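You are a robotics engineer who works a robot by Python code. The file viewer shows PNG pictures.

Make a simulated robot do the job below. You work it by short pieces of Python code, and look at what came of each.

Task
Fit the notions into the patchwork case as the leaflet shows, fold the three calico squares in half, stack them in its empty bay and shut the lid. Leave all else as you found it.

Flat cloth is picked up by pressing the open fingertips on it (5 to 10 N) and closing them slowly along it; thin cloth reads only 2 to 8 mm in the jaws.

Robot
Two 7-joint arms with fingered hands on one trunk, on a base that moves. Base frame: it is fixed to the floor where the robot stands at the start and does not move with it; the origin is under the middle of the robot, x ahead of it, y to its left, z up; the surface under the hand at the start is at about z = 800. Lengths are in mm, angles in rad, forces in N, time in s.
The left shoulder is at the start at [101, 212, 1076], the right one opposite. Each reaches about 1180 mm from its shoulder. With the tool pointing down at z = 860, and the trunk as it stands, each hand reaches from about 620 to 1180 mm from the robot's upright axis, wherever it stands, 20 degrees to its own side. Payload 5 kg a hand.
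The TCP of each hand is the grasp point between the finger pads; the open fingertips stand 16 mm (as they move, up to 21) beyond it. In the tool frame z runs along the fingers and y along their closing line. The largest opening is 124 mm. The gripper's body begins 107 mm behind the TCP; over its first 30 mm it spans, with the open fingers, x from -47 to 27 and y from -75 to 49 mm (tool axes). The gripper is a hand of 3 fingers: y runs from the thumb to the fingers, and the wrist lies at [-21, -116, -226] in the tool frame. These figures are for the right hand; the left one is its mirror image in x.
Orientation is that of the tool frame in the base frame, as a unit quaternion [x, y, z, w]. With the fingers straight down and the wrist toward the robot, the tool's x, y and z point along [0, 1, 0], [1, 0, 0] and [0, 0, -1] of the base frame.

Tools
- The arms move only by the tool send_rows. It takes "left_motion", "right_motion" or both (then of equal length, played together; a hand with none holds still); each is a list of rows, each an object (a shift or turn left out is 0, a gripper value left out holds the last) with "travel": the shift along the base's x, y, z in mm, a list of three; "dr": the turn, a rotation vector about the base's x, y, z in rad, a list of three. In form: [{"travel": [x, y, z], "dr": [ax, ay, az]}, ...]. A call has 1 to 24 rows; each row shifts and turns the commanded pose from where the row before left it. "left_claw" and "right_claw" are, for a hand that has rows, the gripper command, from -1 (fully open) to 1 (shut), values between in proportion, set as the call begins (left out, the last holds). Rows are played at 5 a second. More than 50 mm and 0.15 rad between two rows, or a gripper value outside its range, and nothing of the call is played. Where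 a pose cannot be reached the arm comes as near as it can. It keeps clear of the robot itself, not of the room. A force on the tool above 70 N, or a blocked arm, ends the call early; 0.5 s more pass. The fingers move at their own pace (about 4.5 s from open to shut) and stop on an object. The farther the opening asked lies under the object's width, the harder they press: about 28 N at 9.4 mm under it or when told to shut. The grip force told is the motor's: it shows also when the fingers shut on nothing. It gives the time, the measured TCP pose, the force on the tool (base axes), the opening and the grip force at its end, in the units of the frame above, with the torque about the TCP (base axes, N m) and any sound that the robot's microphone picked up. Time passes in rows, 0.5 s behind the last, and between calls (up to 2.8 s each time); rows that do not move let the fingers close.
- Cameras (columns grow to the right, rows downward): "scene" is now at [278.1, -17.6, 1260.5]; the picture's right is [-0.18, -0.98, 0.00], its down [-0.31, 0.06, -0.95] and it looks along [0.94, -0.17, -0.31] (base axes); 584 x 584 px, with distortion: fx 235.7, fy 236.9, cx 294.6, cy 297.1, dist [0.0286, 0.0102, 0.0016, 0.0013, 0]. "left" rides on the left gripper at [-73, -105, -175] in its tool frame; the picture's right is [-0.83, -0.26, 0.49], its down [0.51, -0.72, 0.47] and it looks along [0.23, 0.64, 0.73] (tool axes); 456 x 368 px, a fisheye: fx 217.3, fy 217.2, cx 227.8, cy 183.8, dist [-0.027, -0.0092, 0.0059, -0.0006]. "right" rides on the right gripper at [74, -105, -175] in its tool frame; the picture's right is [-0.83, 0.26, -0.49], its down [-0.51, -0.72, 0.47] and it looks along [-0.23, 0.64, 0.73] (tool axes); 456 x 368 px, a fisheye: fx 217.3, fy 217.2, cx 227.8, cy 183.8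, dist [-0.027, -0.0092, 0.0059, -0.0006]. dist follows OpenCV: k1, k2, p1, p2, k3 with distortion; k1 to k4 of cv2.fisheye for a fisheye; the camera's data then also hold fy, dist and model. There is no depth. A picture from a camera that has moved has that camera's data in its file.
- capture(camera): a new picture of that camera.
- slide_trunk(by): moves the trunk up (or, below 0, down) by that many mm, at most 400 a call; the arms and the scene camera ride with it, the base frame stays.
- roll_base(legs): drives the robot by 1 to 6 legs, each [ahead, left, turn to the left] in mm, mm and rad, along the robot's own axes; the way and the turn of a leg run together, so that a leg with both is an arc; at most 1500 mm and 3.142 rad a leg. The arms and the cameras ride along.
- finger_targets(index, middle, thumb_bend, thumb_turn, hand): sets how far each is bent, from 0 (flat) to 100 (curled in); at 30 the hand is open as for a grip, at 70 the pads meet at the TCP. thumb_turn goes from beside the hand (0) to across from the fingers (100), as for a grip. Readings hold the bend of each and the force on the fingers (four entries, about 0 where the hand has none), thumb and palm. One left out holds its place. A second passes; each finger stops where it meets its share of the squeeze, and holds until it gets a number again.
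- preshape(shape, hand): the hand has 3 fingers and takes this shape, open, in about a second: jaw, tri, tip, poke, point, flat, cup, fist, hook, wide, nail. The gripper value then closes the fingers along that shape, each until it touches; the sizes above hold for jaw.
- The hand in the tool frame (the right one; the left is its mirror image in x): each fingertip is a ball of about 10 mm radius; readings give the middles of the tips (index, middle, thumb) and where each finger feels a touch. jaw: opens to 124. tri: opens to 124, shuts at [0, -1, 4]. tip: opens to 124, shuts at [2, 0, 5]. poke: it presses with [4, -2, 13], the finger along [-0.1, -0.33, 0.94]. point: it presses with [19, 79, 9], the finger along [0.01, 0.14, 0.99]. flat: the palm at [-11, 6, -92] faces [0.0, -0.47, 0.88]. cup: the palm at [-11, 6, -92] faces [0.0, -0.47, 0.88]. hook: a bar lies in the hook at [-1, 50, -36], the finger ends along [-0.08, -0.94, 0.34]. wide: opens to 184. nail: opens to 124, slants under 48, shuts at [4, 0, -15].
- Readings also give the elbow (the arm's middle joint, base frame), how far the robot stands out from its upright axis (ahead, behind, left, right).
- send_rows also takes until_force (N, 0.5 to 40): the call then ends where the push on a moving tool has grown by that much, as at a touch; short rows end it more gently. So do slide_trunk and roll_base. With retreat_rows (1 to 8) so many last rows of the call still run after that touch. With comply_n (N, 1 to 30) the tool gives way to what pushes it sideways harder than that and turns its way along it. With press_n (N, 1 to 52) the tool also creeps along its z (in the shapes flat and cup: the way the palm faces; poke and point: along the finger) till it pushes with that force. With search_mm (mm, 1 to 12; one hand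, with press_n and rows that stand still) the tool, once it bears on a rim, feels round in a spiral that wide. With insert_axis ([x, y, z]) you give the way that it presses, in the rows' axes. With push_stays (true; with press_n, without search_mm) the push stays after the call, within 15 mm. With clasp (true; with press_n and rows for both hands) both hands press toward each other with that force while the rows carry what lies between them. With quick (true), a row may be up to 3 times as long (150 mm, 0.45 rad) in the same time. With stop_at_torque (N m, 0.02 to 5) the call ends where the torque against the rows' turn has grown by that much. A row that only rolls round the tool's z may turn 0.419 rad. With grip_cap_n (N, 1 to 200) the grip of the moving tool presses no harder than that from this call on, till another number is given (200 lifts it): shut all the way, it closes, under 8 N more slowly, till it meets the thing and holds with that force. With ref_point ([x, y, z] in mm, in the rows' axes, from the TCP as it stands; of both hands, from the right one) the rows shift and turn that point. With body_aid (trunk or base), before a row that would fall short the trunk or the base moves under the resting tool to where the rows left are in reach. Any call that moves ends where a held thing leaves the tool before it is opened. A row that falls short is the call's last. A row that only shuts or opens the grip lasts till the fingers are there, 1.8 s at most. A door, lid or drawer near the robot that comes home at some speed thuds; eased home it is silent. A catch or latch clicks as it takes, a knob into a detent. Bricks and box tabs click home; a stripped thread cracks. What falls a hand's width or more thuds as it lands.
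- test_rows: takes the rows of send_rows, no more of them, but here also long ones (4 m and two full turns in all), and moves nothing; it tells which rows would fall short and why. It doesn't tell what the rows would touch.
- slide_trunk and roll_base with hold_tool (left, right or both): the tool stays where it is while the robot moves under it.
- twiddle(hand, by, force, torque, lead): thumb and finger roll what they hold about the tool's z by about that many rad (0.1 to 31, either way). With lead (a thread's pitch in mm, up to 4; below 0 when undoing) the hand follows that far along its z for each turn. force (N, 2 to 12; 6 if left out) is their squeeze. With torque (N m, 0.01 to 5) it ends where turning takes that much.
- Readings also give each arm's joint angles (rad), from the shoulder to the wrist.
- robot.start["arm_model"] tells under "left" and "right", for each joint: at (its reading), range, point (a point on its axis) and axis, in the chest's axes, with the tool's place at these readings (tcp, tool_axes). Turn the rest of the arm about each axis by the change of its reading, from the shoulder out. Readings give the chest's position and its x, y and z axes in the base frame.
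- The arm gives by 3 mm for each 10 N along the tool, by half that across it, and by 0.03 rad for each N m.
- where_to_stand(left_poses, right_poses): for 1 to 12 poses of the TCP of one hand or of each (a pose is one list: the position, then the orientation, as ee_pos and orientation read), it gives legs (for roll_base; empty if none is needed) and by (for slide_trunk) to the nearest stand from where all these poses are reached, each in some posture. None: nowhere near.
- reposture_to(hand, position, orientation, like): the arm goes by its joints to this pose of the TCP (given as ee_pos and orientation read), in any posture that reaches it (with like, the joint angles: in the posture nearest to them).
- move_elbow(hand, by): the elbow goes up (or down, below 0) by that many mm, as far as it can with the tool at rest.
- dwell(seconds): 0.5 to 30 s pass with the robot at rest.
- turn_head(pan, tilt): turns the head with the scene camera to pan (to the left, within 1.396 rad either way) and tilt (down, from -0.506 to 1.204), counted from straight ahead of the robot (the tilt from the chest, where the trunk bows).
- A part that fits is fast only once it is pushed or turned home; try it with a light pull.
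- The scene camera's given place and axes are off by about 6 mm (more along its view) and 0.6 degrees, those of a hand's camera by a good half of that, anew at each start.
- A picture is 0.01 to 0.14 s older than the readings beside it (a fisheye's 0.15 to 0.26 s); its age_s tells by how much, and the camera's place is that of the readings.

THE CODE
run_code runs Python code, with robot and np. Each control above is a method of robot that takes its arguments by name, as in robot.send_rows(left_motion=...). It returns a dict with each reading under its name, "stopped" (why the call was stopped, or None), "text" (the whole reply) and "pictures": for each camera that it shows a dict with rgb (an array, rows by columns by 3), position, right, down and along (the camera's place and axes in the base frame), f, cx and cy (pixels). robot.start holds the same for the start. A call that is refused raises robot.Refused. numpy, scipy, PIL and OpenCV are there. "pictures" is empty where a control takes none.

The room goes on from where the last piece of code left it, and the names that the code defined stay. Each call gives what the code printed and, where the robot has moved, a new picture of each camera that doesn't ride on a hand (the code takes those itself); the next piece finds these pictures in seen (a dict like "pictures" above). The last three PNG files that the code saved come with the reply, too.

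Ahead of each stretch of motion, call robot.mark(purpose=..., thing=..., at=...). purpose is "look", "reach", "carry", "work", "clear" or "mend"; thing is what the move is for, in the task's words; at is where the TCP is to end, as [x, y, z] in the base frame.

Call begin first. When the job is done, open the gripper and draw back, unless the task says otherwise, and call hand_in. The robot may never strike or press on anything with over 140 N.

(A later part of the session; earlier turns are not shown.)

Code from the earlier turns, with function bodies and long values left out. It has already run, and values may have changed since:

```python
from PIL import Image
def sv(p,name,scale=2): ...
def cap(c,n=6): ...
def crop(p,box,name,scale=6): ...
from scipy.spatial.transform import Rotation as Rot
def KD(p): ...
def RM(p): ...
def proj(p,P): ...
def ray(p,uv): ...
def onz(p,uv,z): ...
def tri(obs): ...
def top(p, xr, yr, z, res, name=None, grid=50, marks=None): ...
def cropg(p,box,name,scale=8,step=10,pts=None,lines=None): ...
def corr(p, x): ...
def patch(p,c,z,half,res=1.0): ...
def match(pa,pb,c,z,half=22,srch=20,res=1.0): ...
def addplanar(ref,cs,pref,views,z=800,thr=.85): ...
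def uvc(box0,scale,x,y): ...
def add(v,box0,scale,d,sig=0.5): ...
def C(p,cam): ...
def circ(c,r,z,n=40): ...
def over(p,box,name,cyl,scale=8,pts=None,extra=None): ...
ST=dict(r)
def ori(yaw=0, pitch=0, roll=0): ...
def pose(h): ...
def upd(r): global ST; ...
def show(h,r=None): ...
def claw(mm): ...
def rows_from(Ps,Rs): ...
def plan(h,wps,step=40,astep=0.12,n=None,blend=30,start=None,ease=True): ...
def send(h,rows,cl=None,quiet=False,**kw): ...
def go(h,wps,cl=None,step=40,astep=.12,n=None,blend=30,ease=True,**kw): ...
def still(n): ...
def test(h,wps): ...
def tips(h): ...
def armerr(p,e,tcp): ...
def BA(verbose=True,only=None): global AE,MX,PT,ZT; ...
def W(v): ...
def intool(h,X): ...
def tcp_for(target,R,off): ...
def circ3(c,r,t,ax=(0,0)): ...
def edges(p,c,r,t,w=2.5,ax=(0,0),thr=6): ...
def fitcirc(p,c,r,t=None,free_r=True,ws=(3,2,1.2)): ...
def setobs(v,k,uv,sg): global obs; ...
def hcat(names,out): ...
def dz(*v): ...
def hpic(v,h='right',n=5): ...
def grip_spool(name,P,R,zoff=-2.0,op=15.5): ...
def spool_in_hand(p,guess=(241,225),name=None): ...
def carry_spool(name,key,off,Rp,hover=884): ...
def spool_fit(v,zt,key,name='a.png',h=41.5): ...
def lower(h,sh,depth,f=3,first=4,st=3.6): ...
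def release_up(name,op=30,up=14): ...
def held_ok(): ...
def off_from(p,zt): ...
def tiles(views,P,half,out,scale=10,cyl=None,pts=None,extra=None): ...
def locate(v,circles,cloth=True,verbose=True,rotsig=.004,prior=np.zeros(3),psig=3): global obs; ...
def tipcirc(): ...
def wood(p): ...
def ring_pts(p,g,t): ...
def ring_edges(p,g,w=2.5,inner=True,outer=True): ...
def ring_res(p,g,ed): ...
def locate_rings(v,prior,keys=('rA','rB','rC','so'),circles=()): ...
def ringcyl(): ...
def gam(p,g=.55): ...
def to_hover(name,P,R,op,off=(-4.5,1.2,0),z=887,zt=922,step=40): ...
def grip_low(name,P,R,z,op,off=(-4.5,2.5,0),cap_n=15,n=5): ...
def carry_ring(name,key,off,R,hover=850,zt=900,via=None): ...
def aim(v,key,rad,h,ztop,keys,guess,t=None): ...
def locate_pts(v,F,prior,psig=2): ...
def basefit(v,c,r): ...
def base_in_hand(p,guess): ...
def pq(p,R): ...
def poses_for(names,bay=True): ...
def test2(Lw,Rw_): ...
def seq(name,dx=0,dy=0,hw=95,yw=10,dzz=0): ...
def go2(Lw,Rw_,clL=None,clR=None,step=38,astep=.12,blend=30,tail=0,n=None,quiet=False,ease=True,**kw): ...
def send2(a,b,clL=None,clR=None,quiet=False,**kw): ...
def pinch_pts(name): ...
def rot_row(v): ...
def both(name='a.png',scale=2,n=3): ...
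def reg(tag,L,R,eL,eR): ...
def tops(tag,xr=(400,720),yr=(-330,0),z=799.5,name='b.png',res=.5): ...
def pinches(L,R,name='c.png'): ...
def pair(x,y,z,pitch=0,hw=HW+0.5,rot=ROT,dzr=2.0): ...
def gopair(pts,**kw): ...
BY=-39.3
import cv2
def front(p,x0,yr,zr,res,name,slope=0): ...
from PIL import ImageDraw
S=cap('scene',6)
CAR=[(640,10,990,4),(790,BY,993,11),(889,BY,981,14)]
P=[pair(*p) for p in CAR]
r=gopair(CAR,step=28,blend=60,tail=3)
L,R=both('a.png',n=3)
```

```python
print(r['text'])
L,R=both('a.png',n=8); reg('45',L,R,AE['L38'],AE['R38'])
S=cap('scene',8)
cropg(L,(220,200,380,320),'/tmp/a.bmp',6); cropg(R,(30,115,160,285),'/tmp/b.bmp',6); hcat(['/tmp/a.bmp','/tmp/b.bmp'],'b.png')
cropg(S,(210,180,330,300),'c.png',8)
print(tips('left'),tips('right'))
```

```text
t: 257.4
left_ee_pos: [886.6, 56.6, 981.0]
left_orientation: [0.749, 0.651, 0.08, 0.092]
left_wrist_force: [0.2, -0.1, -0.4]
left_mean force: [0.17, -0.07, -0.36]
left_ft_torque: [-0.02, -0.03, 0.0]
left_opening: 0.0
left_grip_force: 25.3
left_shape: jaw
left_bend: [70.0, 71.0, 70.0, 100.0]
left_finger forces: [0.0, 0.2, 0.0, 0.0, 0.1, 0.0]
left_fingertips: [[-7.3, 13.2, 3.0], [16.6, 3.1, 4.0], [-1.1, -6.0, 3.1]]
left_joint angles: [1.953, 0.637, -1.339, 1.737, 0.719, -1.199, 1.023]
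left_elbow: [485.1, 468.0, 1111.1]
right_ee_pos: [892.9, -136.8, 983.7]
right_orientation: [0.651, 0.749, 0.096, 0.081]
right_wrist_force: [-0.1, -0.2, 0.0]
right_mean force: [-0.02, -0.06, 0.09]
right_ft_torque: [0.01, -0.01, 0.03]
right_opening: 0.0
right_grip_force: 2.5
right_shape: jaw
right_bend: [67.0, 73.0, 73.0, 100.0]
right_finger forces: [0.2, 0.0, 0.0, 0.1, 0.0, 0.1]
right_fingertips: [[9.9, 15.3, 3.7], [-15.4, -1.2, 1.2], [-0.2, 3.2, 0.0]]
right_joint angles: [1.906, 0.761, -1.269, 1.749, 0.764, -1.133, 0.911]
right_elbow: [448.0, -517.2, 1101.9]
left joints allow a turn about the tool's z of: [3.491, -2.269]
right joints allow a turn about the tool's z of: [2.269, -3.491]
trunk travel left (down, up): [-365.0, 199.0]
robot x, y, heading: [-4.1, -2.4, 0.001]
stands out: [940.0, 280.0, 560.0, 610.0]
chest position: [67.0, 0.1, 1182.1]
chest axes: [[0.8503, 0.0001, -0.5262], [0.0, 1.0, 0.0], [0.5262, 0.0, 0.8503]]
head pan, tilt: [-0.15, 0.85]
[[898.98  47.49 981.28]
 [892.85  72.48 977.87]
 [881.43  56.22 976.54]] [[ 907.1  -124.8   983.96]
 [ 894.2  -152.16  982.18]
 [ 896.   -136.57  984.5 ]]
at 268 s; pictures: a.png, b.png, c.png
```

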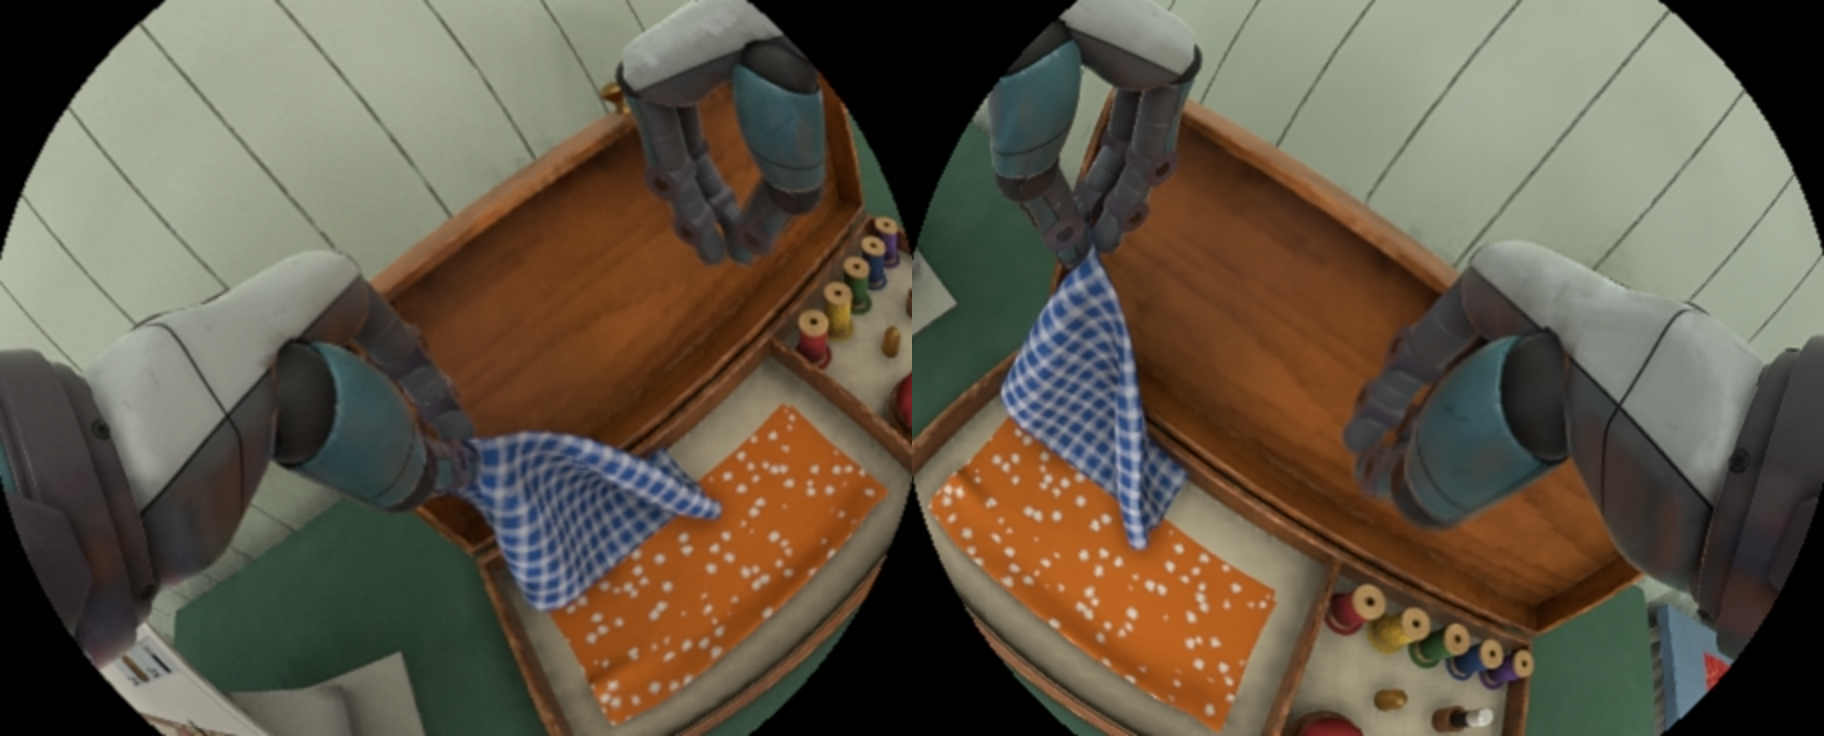

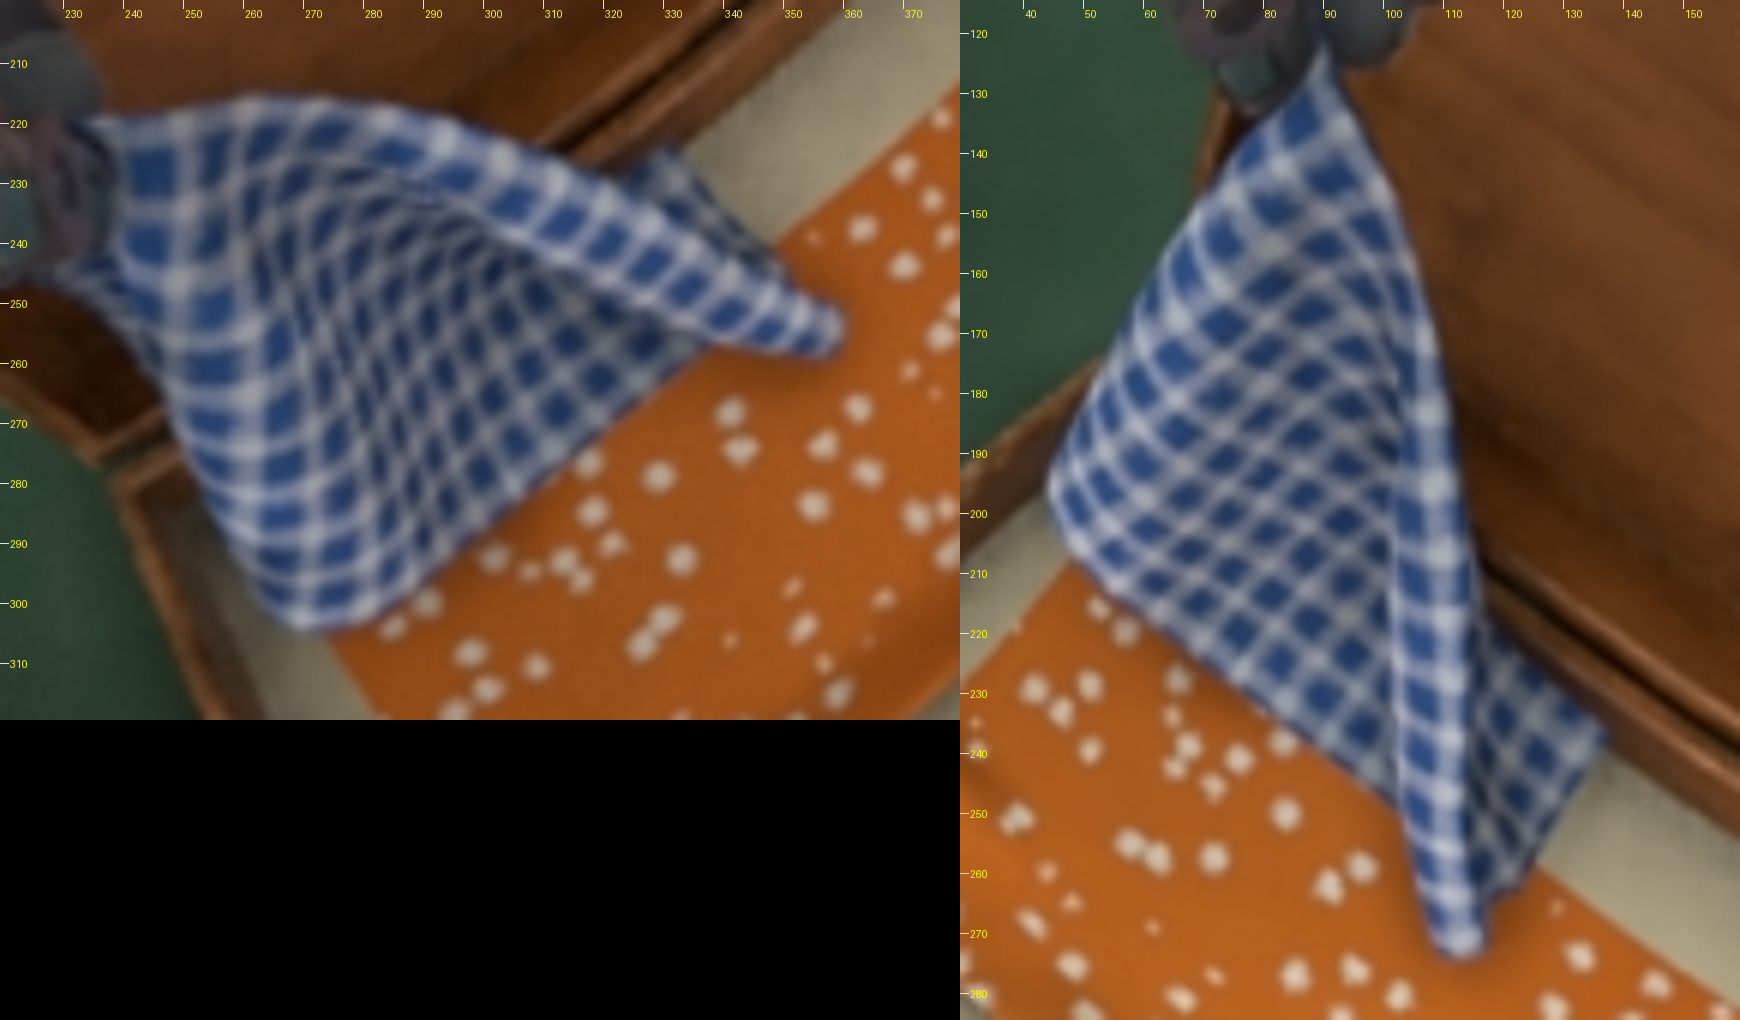

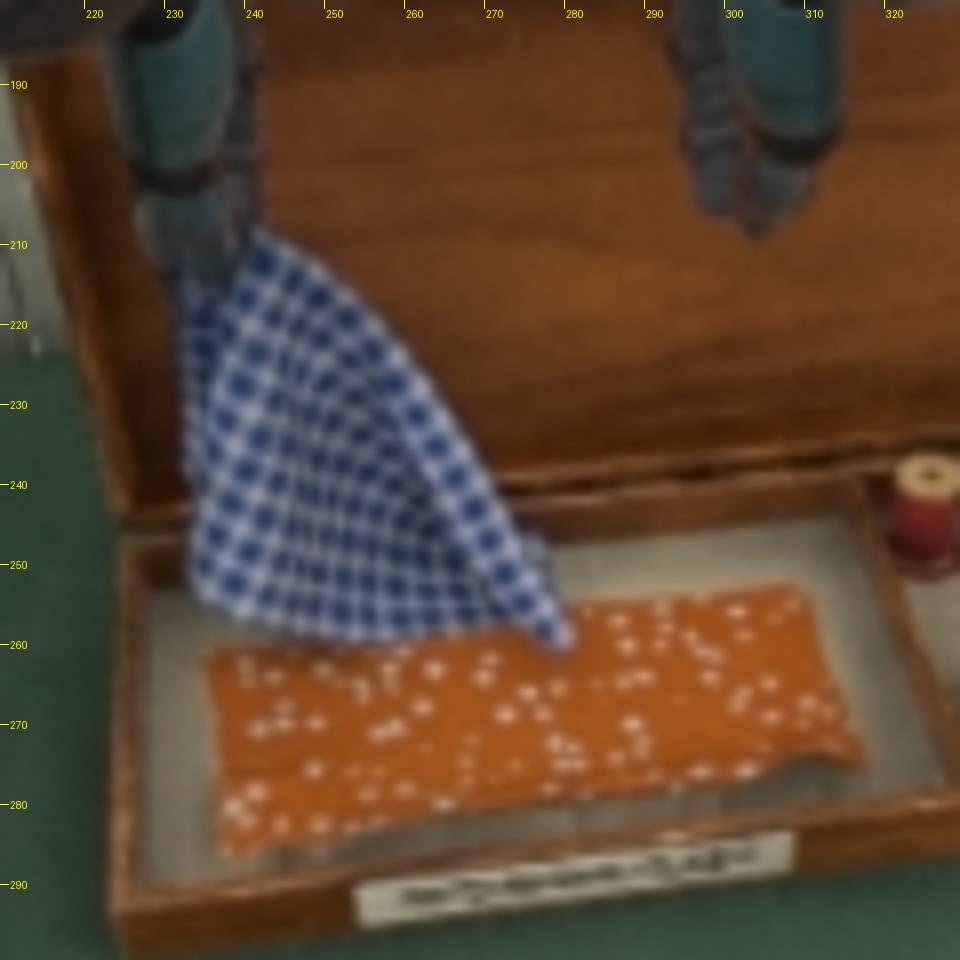

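```python
pl=[(835,325),(800,313),(768,295),(733,278),(695,256),(653,230),(608,206),(556,180),(503,157),(440,135),(385,118),(318,108),(255,110),(185,125)]
pr=[(1462,940),(1457,895),(1452,850),(1449,795),(1447,740),(1445,680),(1444,620),(1442,555),(1437,485),(1430,412),(1422,340),(1405,265),(1380,190),(1345,115)]
RID=[]
for a,b in zip(pl,pr):
    X,e=tri([(W('L45'),(220+a[0]/6-.5,200+a[1]/6-.5)),(W('R45'),(30+(b[0]-960)/6-.5,115+b[1]/6-.5))]); RID.append(X); print(X.round(1),e, np.linalg.norm(X-RID[-2]).round(1) if len(RID)>1 else '', proj(C(S,'s'),X).round(1))
RID=np.array(RID)
print(tri([(W('L45'),(220+668/6,200+148/6)),(W('R45'),(30+(1610-960)/6,115+735/6))]))
print(tri([(W('L45'),(220+305/6,200+628/6)),(W('R45'),(30+(1050-960)/6,115+490/6))]))
```

```text
[841.9 -55.6 832.8] [array([-0.4, -0.5]), array([-0.4,  0.6])]  [280.2 256.5]
[847.6 -49.7 840. ] [array([-0.4, -0.6]), array([-0.4,  0.6])] 11.0 [278.1 253.8]
[851.4 -44.4 851.8] [array([-0.3, -0.4]), array([-0.3,  0.5])] 13.4 [276.1 250.3]
[855.5 -38.7 864.2] [array([-0.6, -0.8]), array([-0.6,  0.9])] 14.3 [274.  246.4]
[859.8 -33.4 876.5] [array([-0.6, -0.9]), array([-0.6,  0.9])] 14.1 [271.9 242.5]
[863.7 -28.  890.1] [array([-0.6, -0.8]), array([-0.6,  0.9])] 15.1 [269.8 238.2]
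[868.3 -22.5 901.1] [array([-0.5, -0.8]), array([-0.5,  0.8])] 13.2 [267.6 234.4]
[873.2 -16.4 912.4] [array([-0.4, -0.5]), array([-0.4,  0.5])] 13.7 [265.1 230.5]
[876.4 -10.  925.1] [array([-0.4, -0.6]), array([-0.4,  0.6])] 14.6 [262.6 226.4]
[880.6  -2.5 936.2] [array([-0.2, -0.3]), array([-0.2,  0.4])] 14.0 [259.6 222.5]
[882.    3.9 948.4] [array([-0.5, -0.7]), array([-0.5,  0.7])] 13.9 [256.9 218.6]
[883.3  12.3 959.5] [array([-0.5, -0.7]), array([-0.5,  0.7])] 14.0 [253.5 215.1]
[881.3  20.5 971.3] [array([-0.8, -1.3]), array([-0.9,  1.2])] 14.5 [250.1 211.8]
[878.2  30.1 981.9] [array([-1.2, -1.9]), array([-1.3,  1.7])] 14.6 [246.2 209.1]
(array([918.88, -54.63, 819.84]), [array([-0.6, -0.8]), array([-0.6,  0.8])])
(array([842.12,  78.57, 863.24]), [array([-0.8, -1.3]), array([-0.9,  1.2])])
at 268 s; pictures: none, as the robot has not moved
```

```python
print({k:np.round(v,2) for k,v in list(AE.items())[-14:]})
top(W('L45'),(700,950),(-210,140),812,.3,'a.png'); top(W('R45'),(700,950),(-210,140),812,.3,'b.png'); top(C(S,'s'),(700,950),(-210,140),812,.3,'c.png')
```

```text
{'L37': array([0., 0., 0., 0., 0., 0.]), 'R37': array([-1.5,  1. , -2.5,  0. ,  0. ,  0. ]), 'L38': array([0., 0., 0., 0., 0., 0.]), 'R38': array([-1.5,  1.5, -2.5,  0. ,  0. ,  0. ]), 'L39': array([0., 0., 0., 0., 0., 0.]), 'R39': array([-1.5,  1.5, -2.5,  0. ,  0. ,  0. ]), 'L40': array([0., 0., 0., 0., 0., 0.]), 'R40': array([-1.5,  1.5, -2.5,  0. ,  0. ,  0. ]), 'L43': array([0., 0., 0., 0., 0., 0.]), 'R43': array([-1.5,  1.5, -2.5,  0. ,  0. ,  0. ]), 'L44': array([0., 0., 0., 0., 0., 0.]), 'R44': array([-1.5,  1.5, -2.5,  0. ,  0. ,  0. ]), 'L45': array([0., 0., 0., 0., 0., 0.]), 'R45': array([-1.5,  1.5, -2.5,  0. ,  0. ,  0. ])}
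at 268 s; pictures: a.png, b.png, c.png
```

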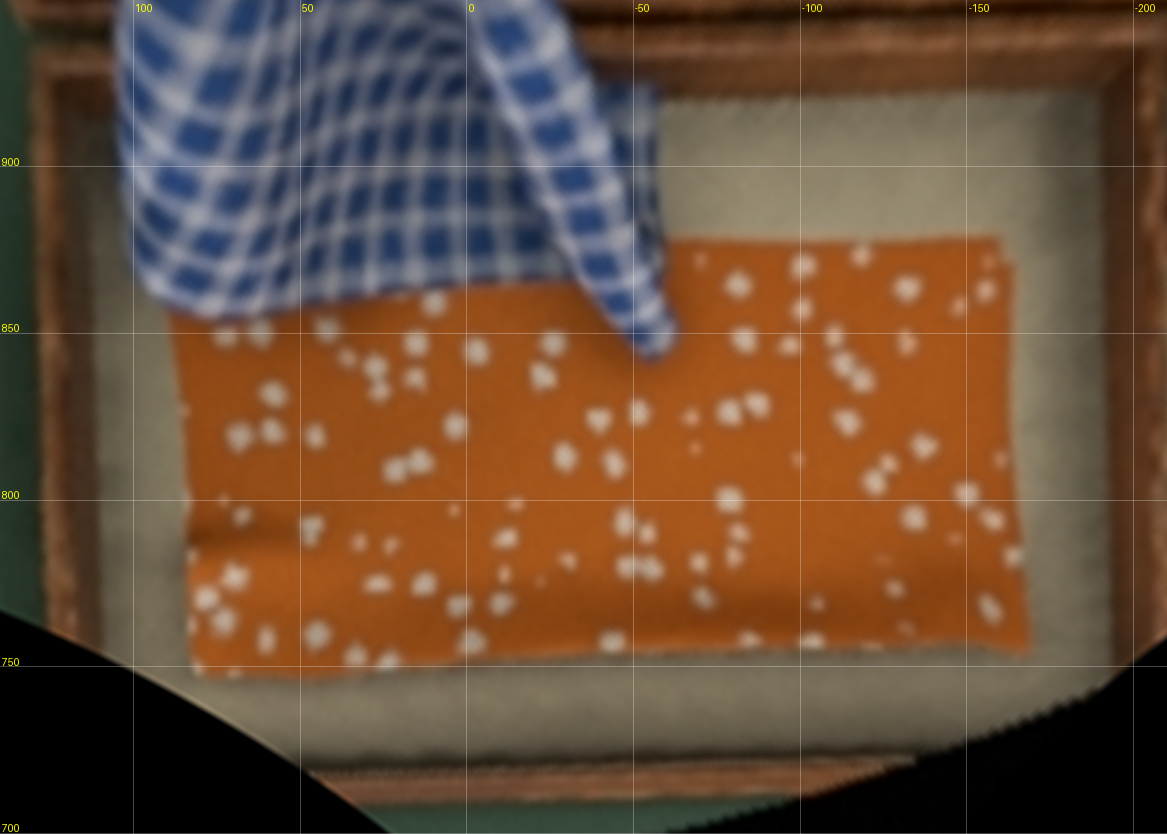

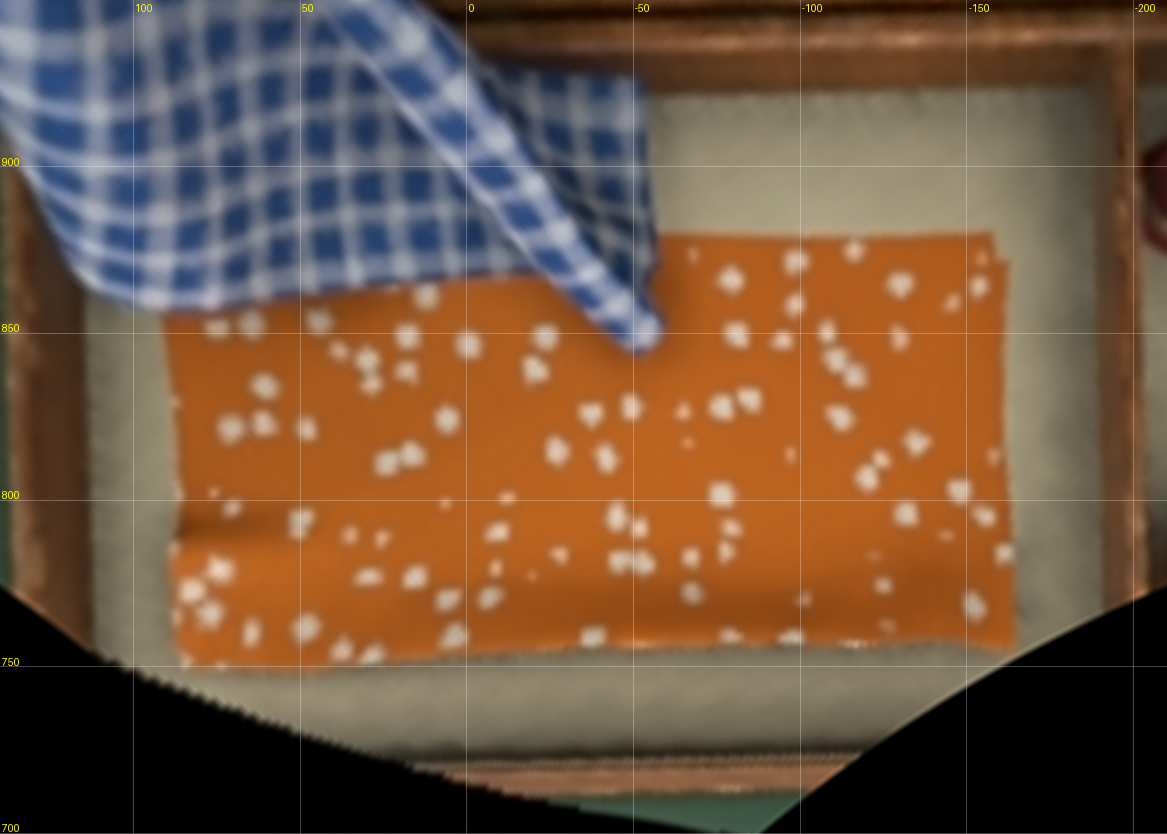

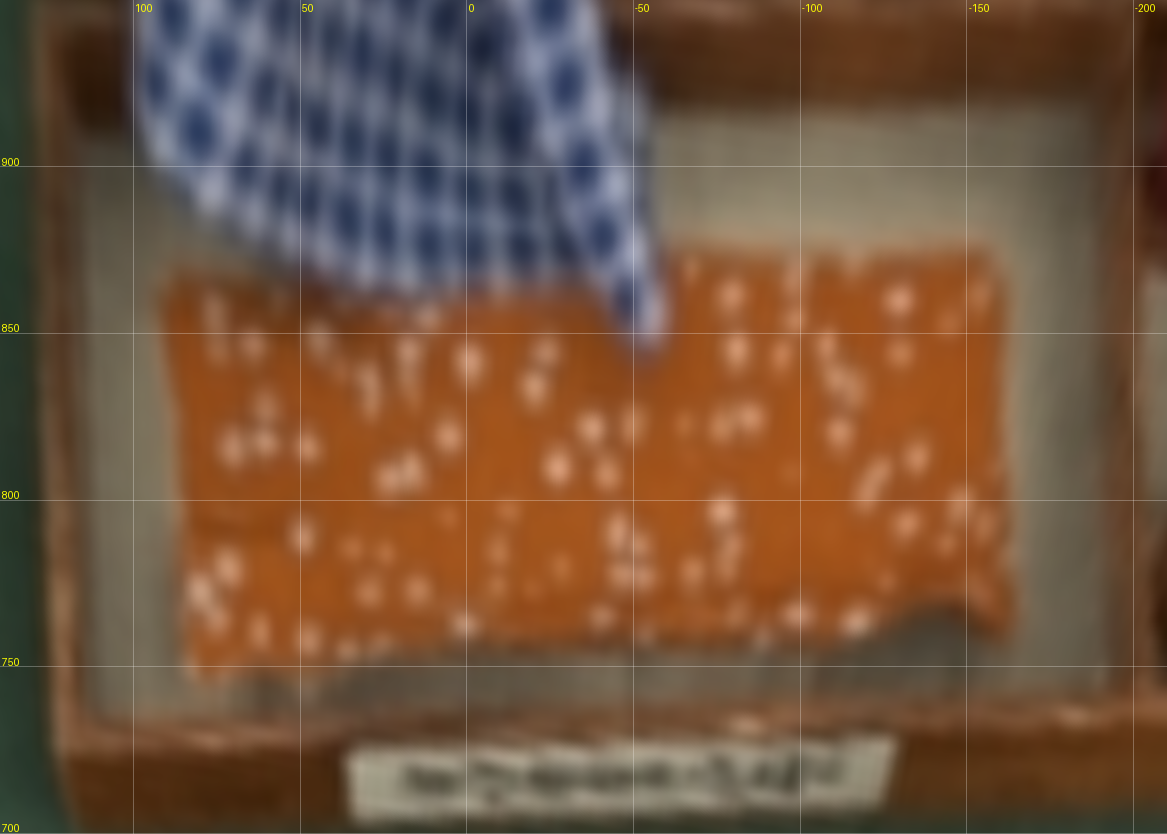

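```python
AE['L45']=np.array([0,2.2,0,0,0,0.]); AE['R45']=np.array([-3.2,1.3,-2.5,0,0,0.])
RID=[]
for a,b in zip(pl,pr):
    X,e=tri([(W('L45'),(220+a[0]/6-.5,200+a[1]/6-.5)),(W('R45'),(30+(b[0]-960)/6-.5,115+b[1]/6-.5))]); RID.append(X); print(X.round(1),e, proj(C(S,'s'),X).round(1))
RID=np.array(RID)
def frame(y,z):
    z=np.array(z,float); z/=np.linalg.norm(z); y=np.array(y,float); y-=z*(y@z); y/=np.linalg.norm(y)
    return Rot.from_matrix(np.stack([np.cross(y,z),y,z],1))
RG=frame((0.52,-0.83,0.2),(0.62,0.2,-0.76)); fz=RG.as_matrix()[:,2]
G=(RID[2]+RID[3])/2+6*fz; print('G',G, RG.as_matrix().round(2))
p0,R0=pose('right'); pl_,Rl=pose('left')
from scipy.spatial.transform import Slerp
sl=Slerp([0,1],Rot.concatenate([R0,RG]))
WP=[((825,-125,915),sl(0.55)),(G-60*fz,RG)]
rows=plan('right',WP,30,.12,None,30)
def clear_report(rows):
    p,Rr=pose('right'); p=np.array(p,float)
    LP=pl_+Rl.apply(np.array([[-73,-105,-175],[-40,-105,-190],[21,-116,-226],[0,-75,-107],[0,-60,-60],[0,-20,-20],[0,-80,-150]]))
    for i,w in enumerate(rows):
        p=p+np.array(w.get('travel',[0,0,0])); Rr=Rot.from_rotvec(w.get('dr',[0,0,0]))*Rr
        RP=p+Rr.apply(np.array([[74,-105,-175],[40,-105,-190],[-21,-116,-226],[0,-75,-107],[0,45,-107],[0,-80,-150],[0,0,0]]))
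        D=np.linalg.norm(RP[:,None]-LP[None],axis=2); k=np.unravel_index(D.argmin(),D.shape)
        print(i,p.round(),RP[0].round(),D.min().round(),k)
clear_report(rows)
print(test('right',WP+[(G,RG)]))
```

```text
[843.9 -55.  824.9] [array([-0.1, -0.1]), array([-0.1,  0.1])] [280.  258.1]
[849.7 -48.8 832.4] [array([-0.1, -0.1]), array([-0.1,  0.1])] [277.9 255.3]
[853.6 -43.4 844.5] [array([0., 0.]), array([ 0., -0.])] [275.9 251.7]
[857.8 -37.6 857.3] [array([-0.3, -0.4]), array([-0.3,  0.4])] [273.7 247.8]
[862.2 -32.1 869.9] [array([-0.3, -0.4]), array([-0.3,  0.4])] [271.6 243.8]
[866.2 -26.6 883.9] [array([-0.2, -0.3]), array([-0.2,  0.3])] [269.4 239.5]
[870.9 -21.  895.3] [array([-0.2, -0.2]), array([-0.2,  0.3])] [267.2 235.6]
[875.9 -14.7 907. ] [array([-0., -0.]), array([-0.,  0.])] [264.7 231.6]
[879.1  -8.2 920.1] [array([-0. , -0.1]), array([-0. ,  0.1])] [262.  227.4]
[883.3  -0.5 931.5] [array([0.1, 0.2]), array([ 0.1, -0.2])] [259.  223.4]
[884.7   6.1 944.2] [array([-0.1, -0.2]), array([-0.1,  0.2])] [256.3 219.5]
[885.9  14.7 955.7] [array([-0.1, -0.2]), array([-0.1,  0.2])] [252.8 215.9]
[883.7  23.1 967.8] [array([-0.5, -0.7]), array([-0.5,  0.7])] [249.4 212.6]
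[880.4  32.8 978.8] [array([-0.9, -1.4]), array([-1. ,  1.2])] [245.4 209.8]
G [859.43 -39.3  846.32] [[ 0.59  0.52  0.62]
 [ 0.52 -0.83  0.2 ]
 [ 0.62  0.2  -0.76]]
0 [ 887. -136.  978.] [ 734.  -81. 1121.] 85.0 (np.int64(0), np.int64(0))
1 [ 877. -134.  967.] [ 725.  -75. 1111.] 81.0 (np.int64(0), np.int64(0))
2 [ 865. -132.  955.] [ 715.  -68. 1099.] 79.0 (np.int64(0), np.int64(0))
3 [ 853. -130.  943.] [ 706.  -61. 1088.] 80.0 (np.int64(0), np.int64(0))
4 [ 841. -128.  931.] [ 697.  -54. 1077.] 84.0 (np.int64(0), np.int64(0))
5 [ 831. -124.  920.] [ 690.  -47. 1067.] 89.0 (np.int64(0), np.int64(0))
6 [ 825. -114.  912.] [ 689.  -33. 1060.] 88.0 (np.int64(0), np.int64(0))
7 [824. -99. 907.] [ 692.  -15. 1057.] 83.0 (np.int64(0), np.int64(0))
8 [823. -84. 902.] [ 695.    3. 1054.] 81.0 (np.int64(0), np.int64(0))
9 [823. -68. 897.] [ 699.   21. 1052.] 83.0 (np.int64(0), np.int64(0))
10 [822. -56. 893.] [ 702.   34. 1050.] 87.0 (np.int64(0), np.int64(0))
11 [822. -51. 892.] [ 703.   39. 1049.] 89.0 (np.int64(0), np.int64(0))
every row is in reach
right fingertips at the last pose, as now bent (base frame): [[873.0, -40.0, 850.0], [856.0, -52.0, 835.0], [854.0, -34.0, 842.0]]
{'stopped': None, 'text': 'every row is in reach\nright fingertips at the last pose, as now bent (base frame): [[873.0, -40.0, 850.0], [856.0, -52.0, 835.0], [854.0, -34.0, 842.0]]', 'every row is in reach': '', 'right fingertips at the last pose, as now bent (base frame)': [[873.0, -40.0, 850.0], [856.0, -52.0, 835.0], [854.0, -34.0, 842.0]], 'pictures': {}}
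at 271 s; pictures: scene
```

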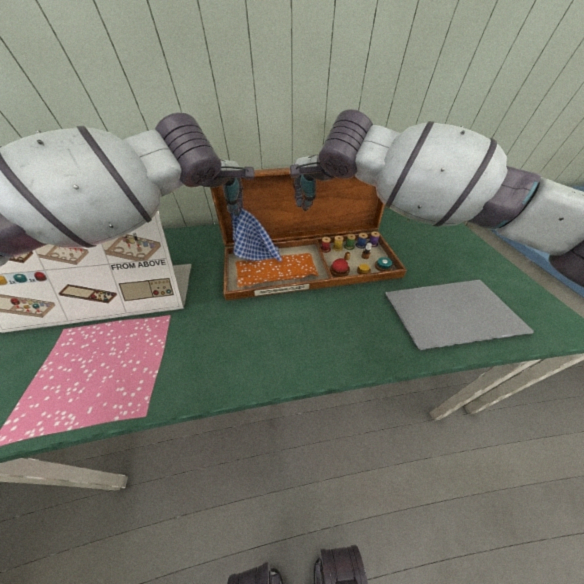

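```python
WP=[((828,-128,902),sl(0.55)),(G-60*fz,RG)]
robot.mark(purpose='mend',thing='blue calico square (regrip its crease)',at=[float(v) for v in G.round()])
rows=plan('right',WP,26,.11,None,30)+still(2)
r=send('right',rows,cl=claw(44)); print(ST['right_elbow'],ST['right_joint angles']); show('left')
L,R=both('a.png',n=5); reg('46',L,R,AE['L45'],AE['R45'])
```

```text
[right] t=274.4 p=[822.4 -50.9 891.8] yaw/pitch/roll=[-58.07  11.48  39.11] F=[-0.1, -0.3, 0.0] T=[0.01, -0.02, 0.05] open=42.9 grip=0.0 ff=[0.0, 0.0, 0.1, 0.1, 0.0, 0.1] stopped=None
   > left_mean force: [0.39, -0.19, -0.03]
   > right_mean force: [-0.21, -0.38, 0.17]
   > right joints allow a turn about the tool's z of: [0.524, -4.363]
[453.0, -415.9, 941.0] [1.539, 0.51, -1.187, 1.937, 0.024, -1.77, 2.201]
[left] t=274.4 p=[886.7  56.8 981.5] yaw/pitch/roll=[-8.01 14.01  0.  ] F=[0.3, -0.3, -0.1] T=[0.02, 0.03, 0.03] open=0.0 grip=24.9 ff=[0.0, 0.1, 0.0, 0.0, 0.0, 0.1] stopped=None
at 277 s; pictures: scene, a.png
```

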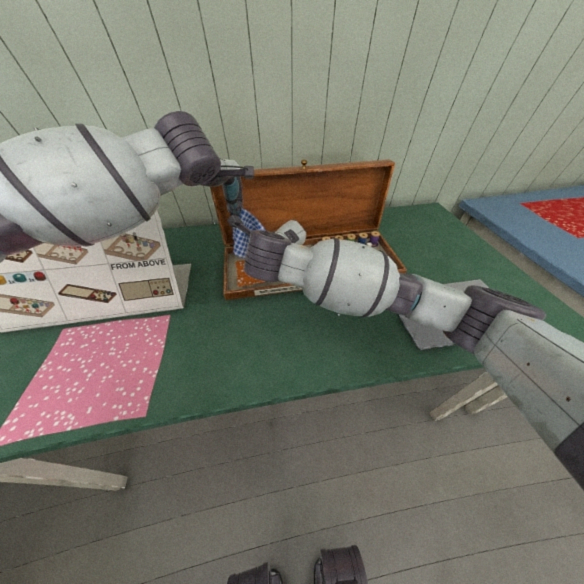

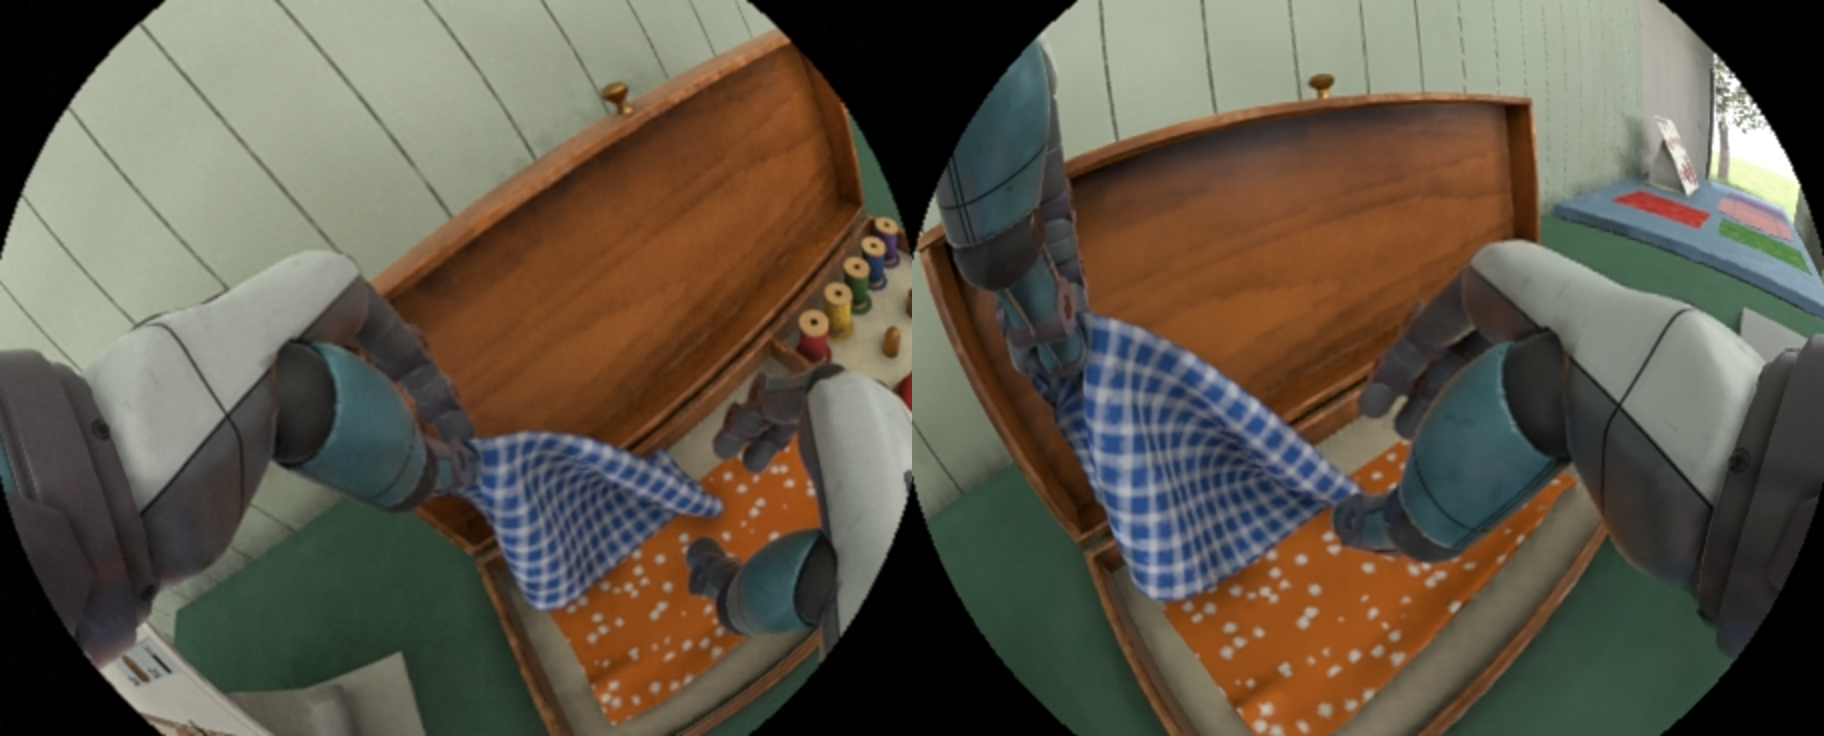

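```python
T=tips('right'); pR,RR=pose('right'); print(T.round(1))
def ov(p,box,pts,name,sc=7):
    I=Image.fromarray(p['rgb']).crop(box).resize(((box[2]-box[0])*sc,(box[3]-box[1])*sc),Image.BICUBIC); d=ImageDraw.Draw(I)
    for X,rad,col in pts:
        uv=proj(p,np.array(X,float)); u=(uv[0]+.5-box[0])*sc; v=(uv[1]+.5-box[1])*sc
        rr=max(2,rad*217/np.linalg.norm(np.array(X)-p['position'])*sc); d.ellipse([u-rr,v-rr,u+rr,v+rr],outline=col)
    I.save(name)
e=AE['R46'][:3]
pts=[(x,1,'red') for x in RID]+[(t+e,10,'yellow') for t in T]+[(t+(G-pR),10,'cyan') for t in T]+[(G,2,'lime')]
ov(W('L46'),(280,180,410,310),pts,'/tmp/a.bmp'); ov(W('R46'),(140,170,270,300),pts,'/tmp/b.bmp'); hcat(['/tmp/a.bmp','/tmp/b.bmp'],'b.png')
```

```text
[[846.7 -72.2 899. ]
 [831.6 -83.3 884.2]
 [807.7 -22.6 882.5]]
at 277 s; pictures: b.png
```

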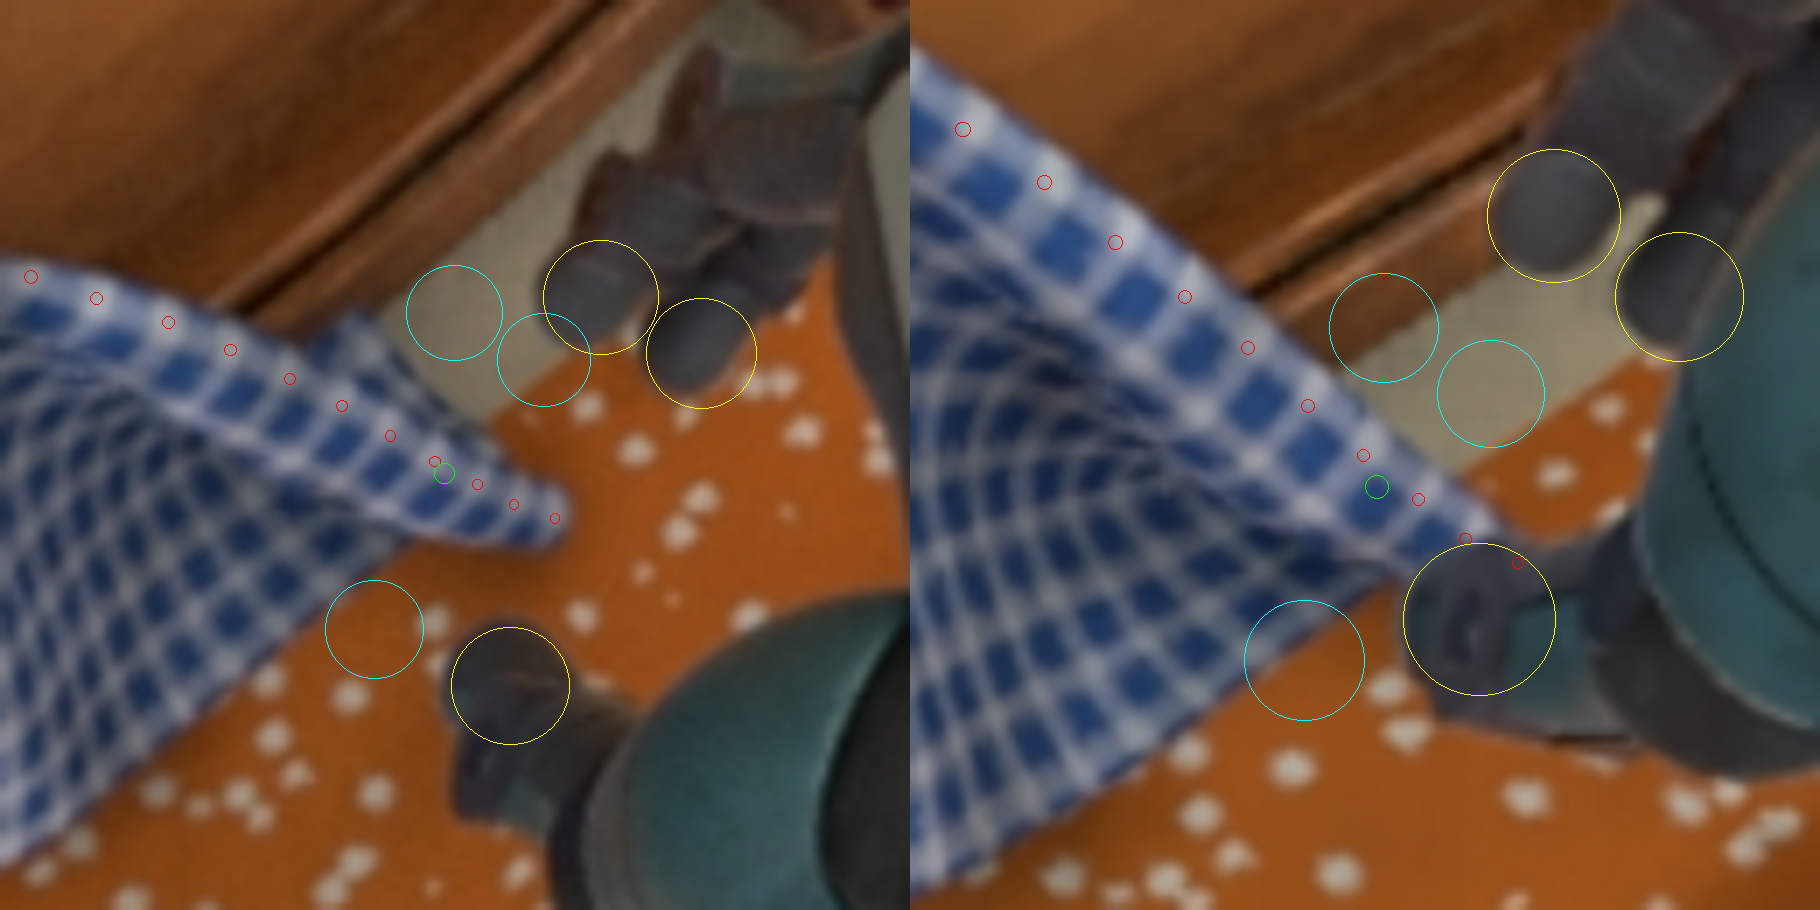

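```python
ty=RG.as_matrix()[:,1]
G2=(RID[2]+RID[3])/2-6*ty+5*fz-AE['R46'][:3]; print(G2)
robot.mark(purpose='mend',thing='blue calico square (regrip its crease)',at=[float(v) for v in G2.round()])
rows=plan('right',[(G2,RG)],14,.11,None,30)+still(2)
r=send('right',rows); print(ST['right_elbow'])
L,R=both('a.png',n=3); reg('47',L,R,AE['L45'],AE['R45'])
T=tips('right'); pts=[(x,1,'red') for x in RID]+[(t+e,10,'yellow') for t in T]
ov(W('L47'),(280,180,410,310),pts,'/tmp/a.bmp'); ov(W('R47'),(140,170,270,300),pts,'/tmp/b.bmp'); hcat(['/tmp/a.bmp','/tmp/b.bmp'],'b.png')
```

```text
[858.91 -35.81 848.36]
[right] t=278.8 p=[858.6 -36.  848.3] yaw/pitch/roll=[-57.94  11.49  38.98] F=[0.1, -0.2, -0.1] T=[0.0, -0.01, 0.04] open=42.9 grip=0.0 ff=[0.0, 0.0, 0.1, 0.0, 0.0, 0.0] stopped=None
   > left_mean force: [0.14, -0.03, 0.04]
   > right_mean force: [-0.11, -0.17, 0.09]
   > right joints allow a turn about the tool's z of: [1.047, -4.538]
[457.0, -392.9, 930.0]
at 280 s; pictures: scene, a.png, b.png
```

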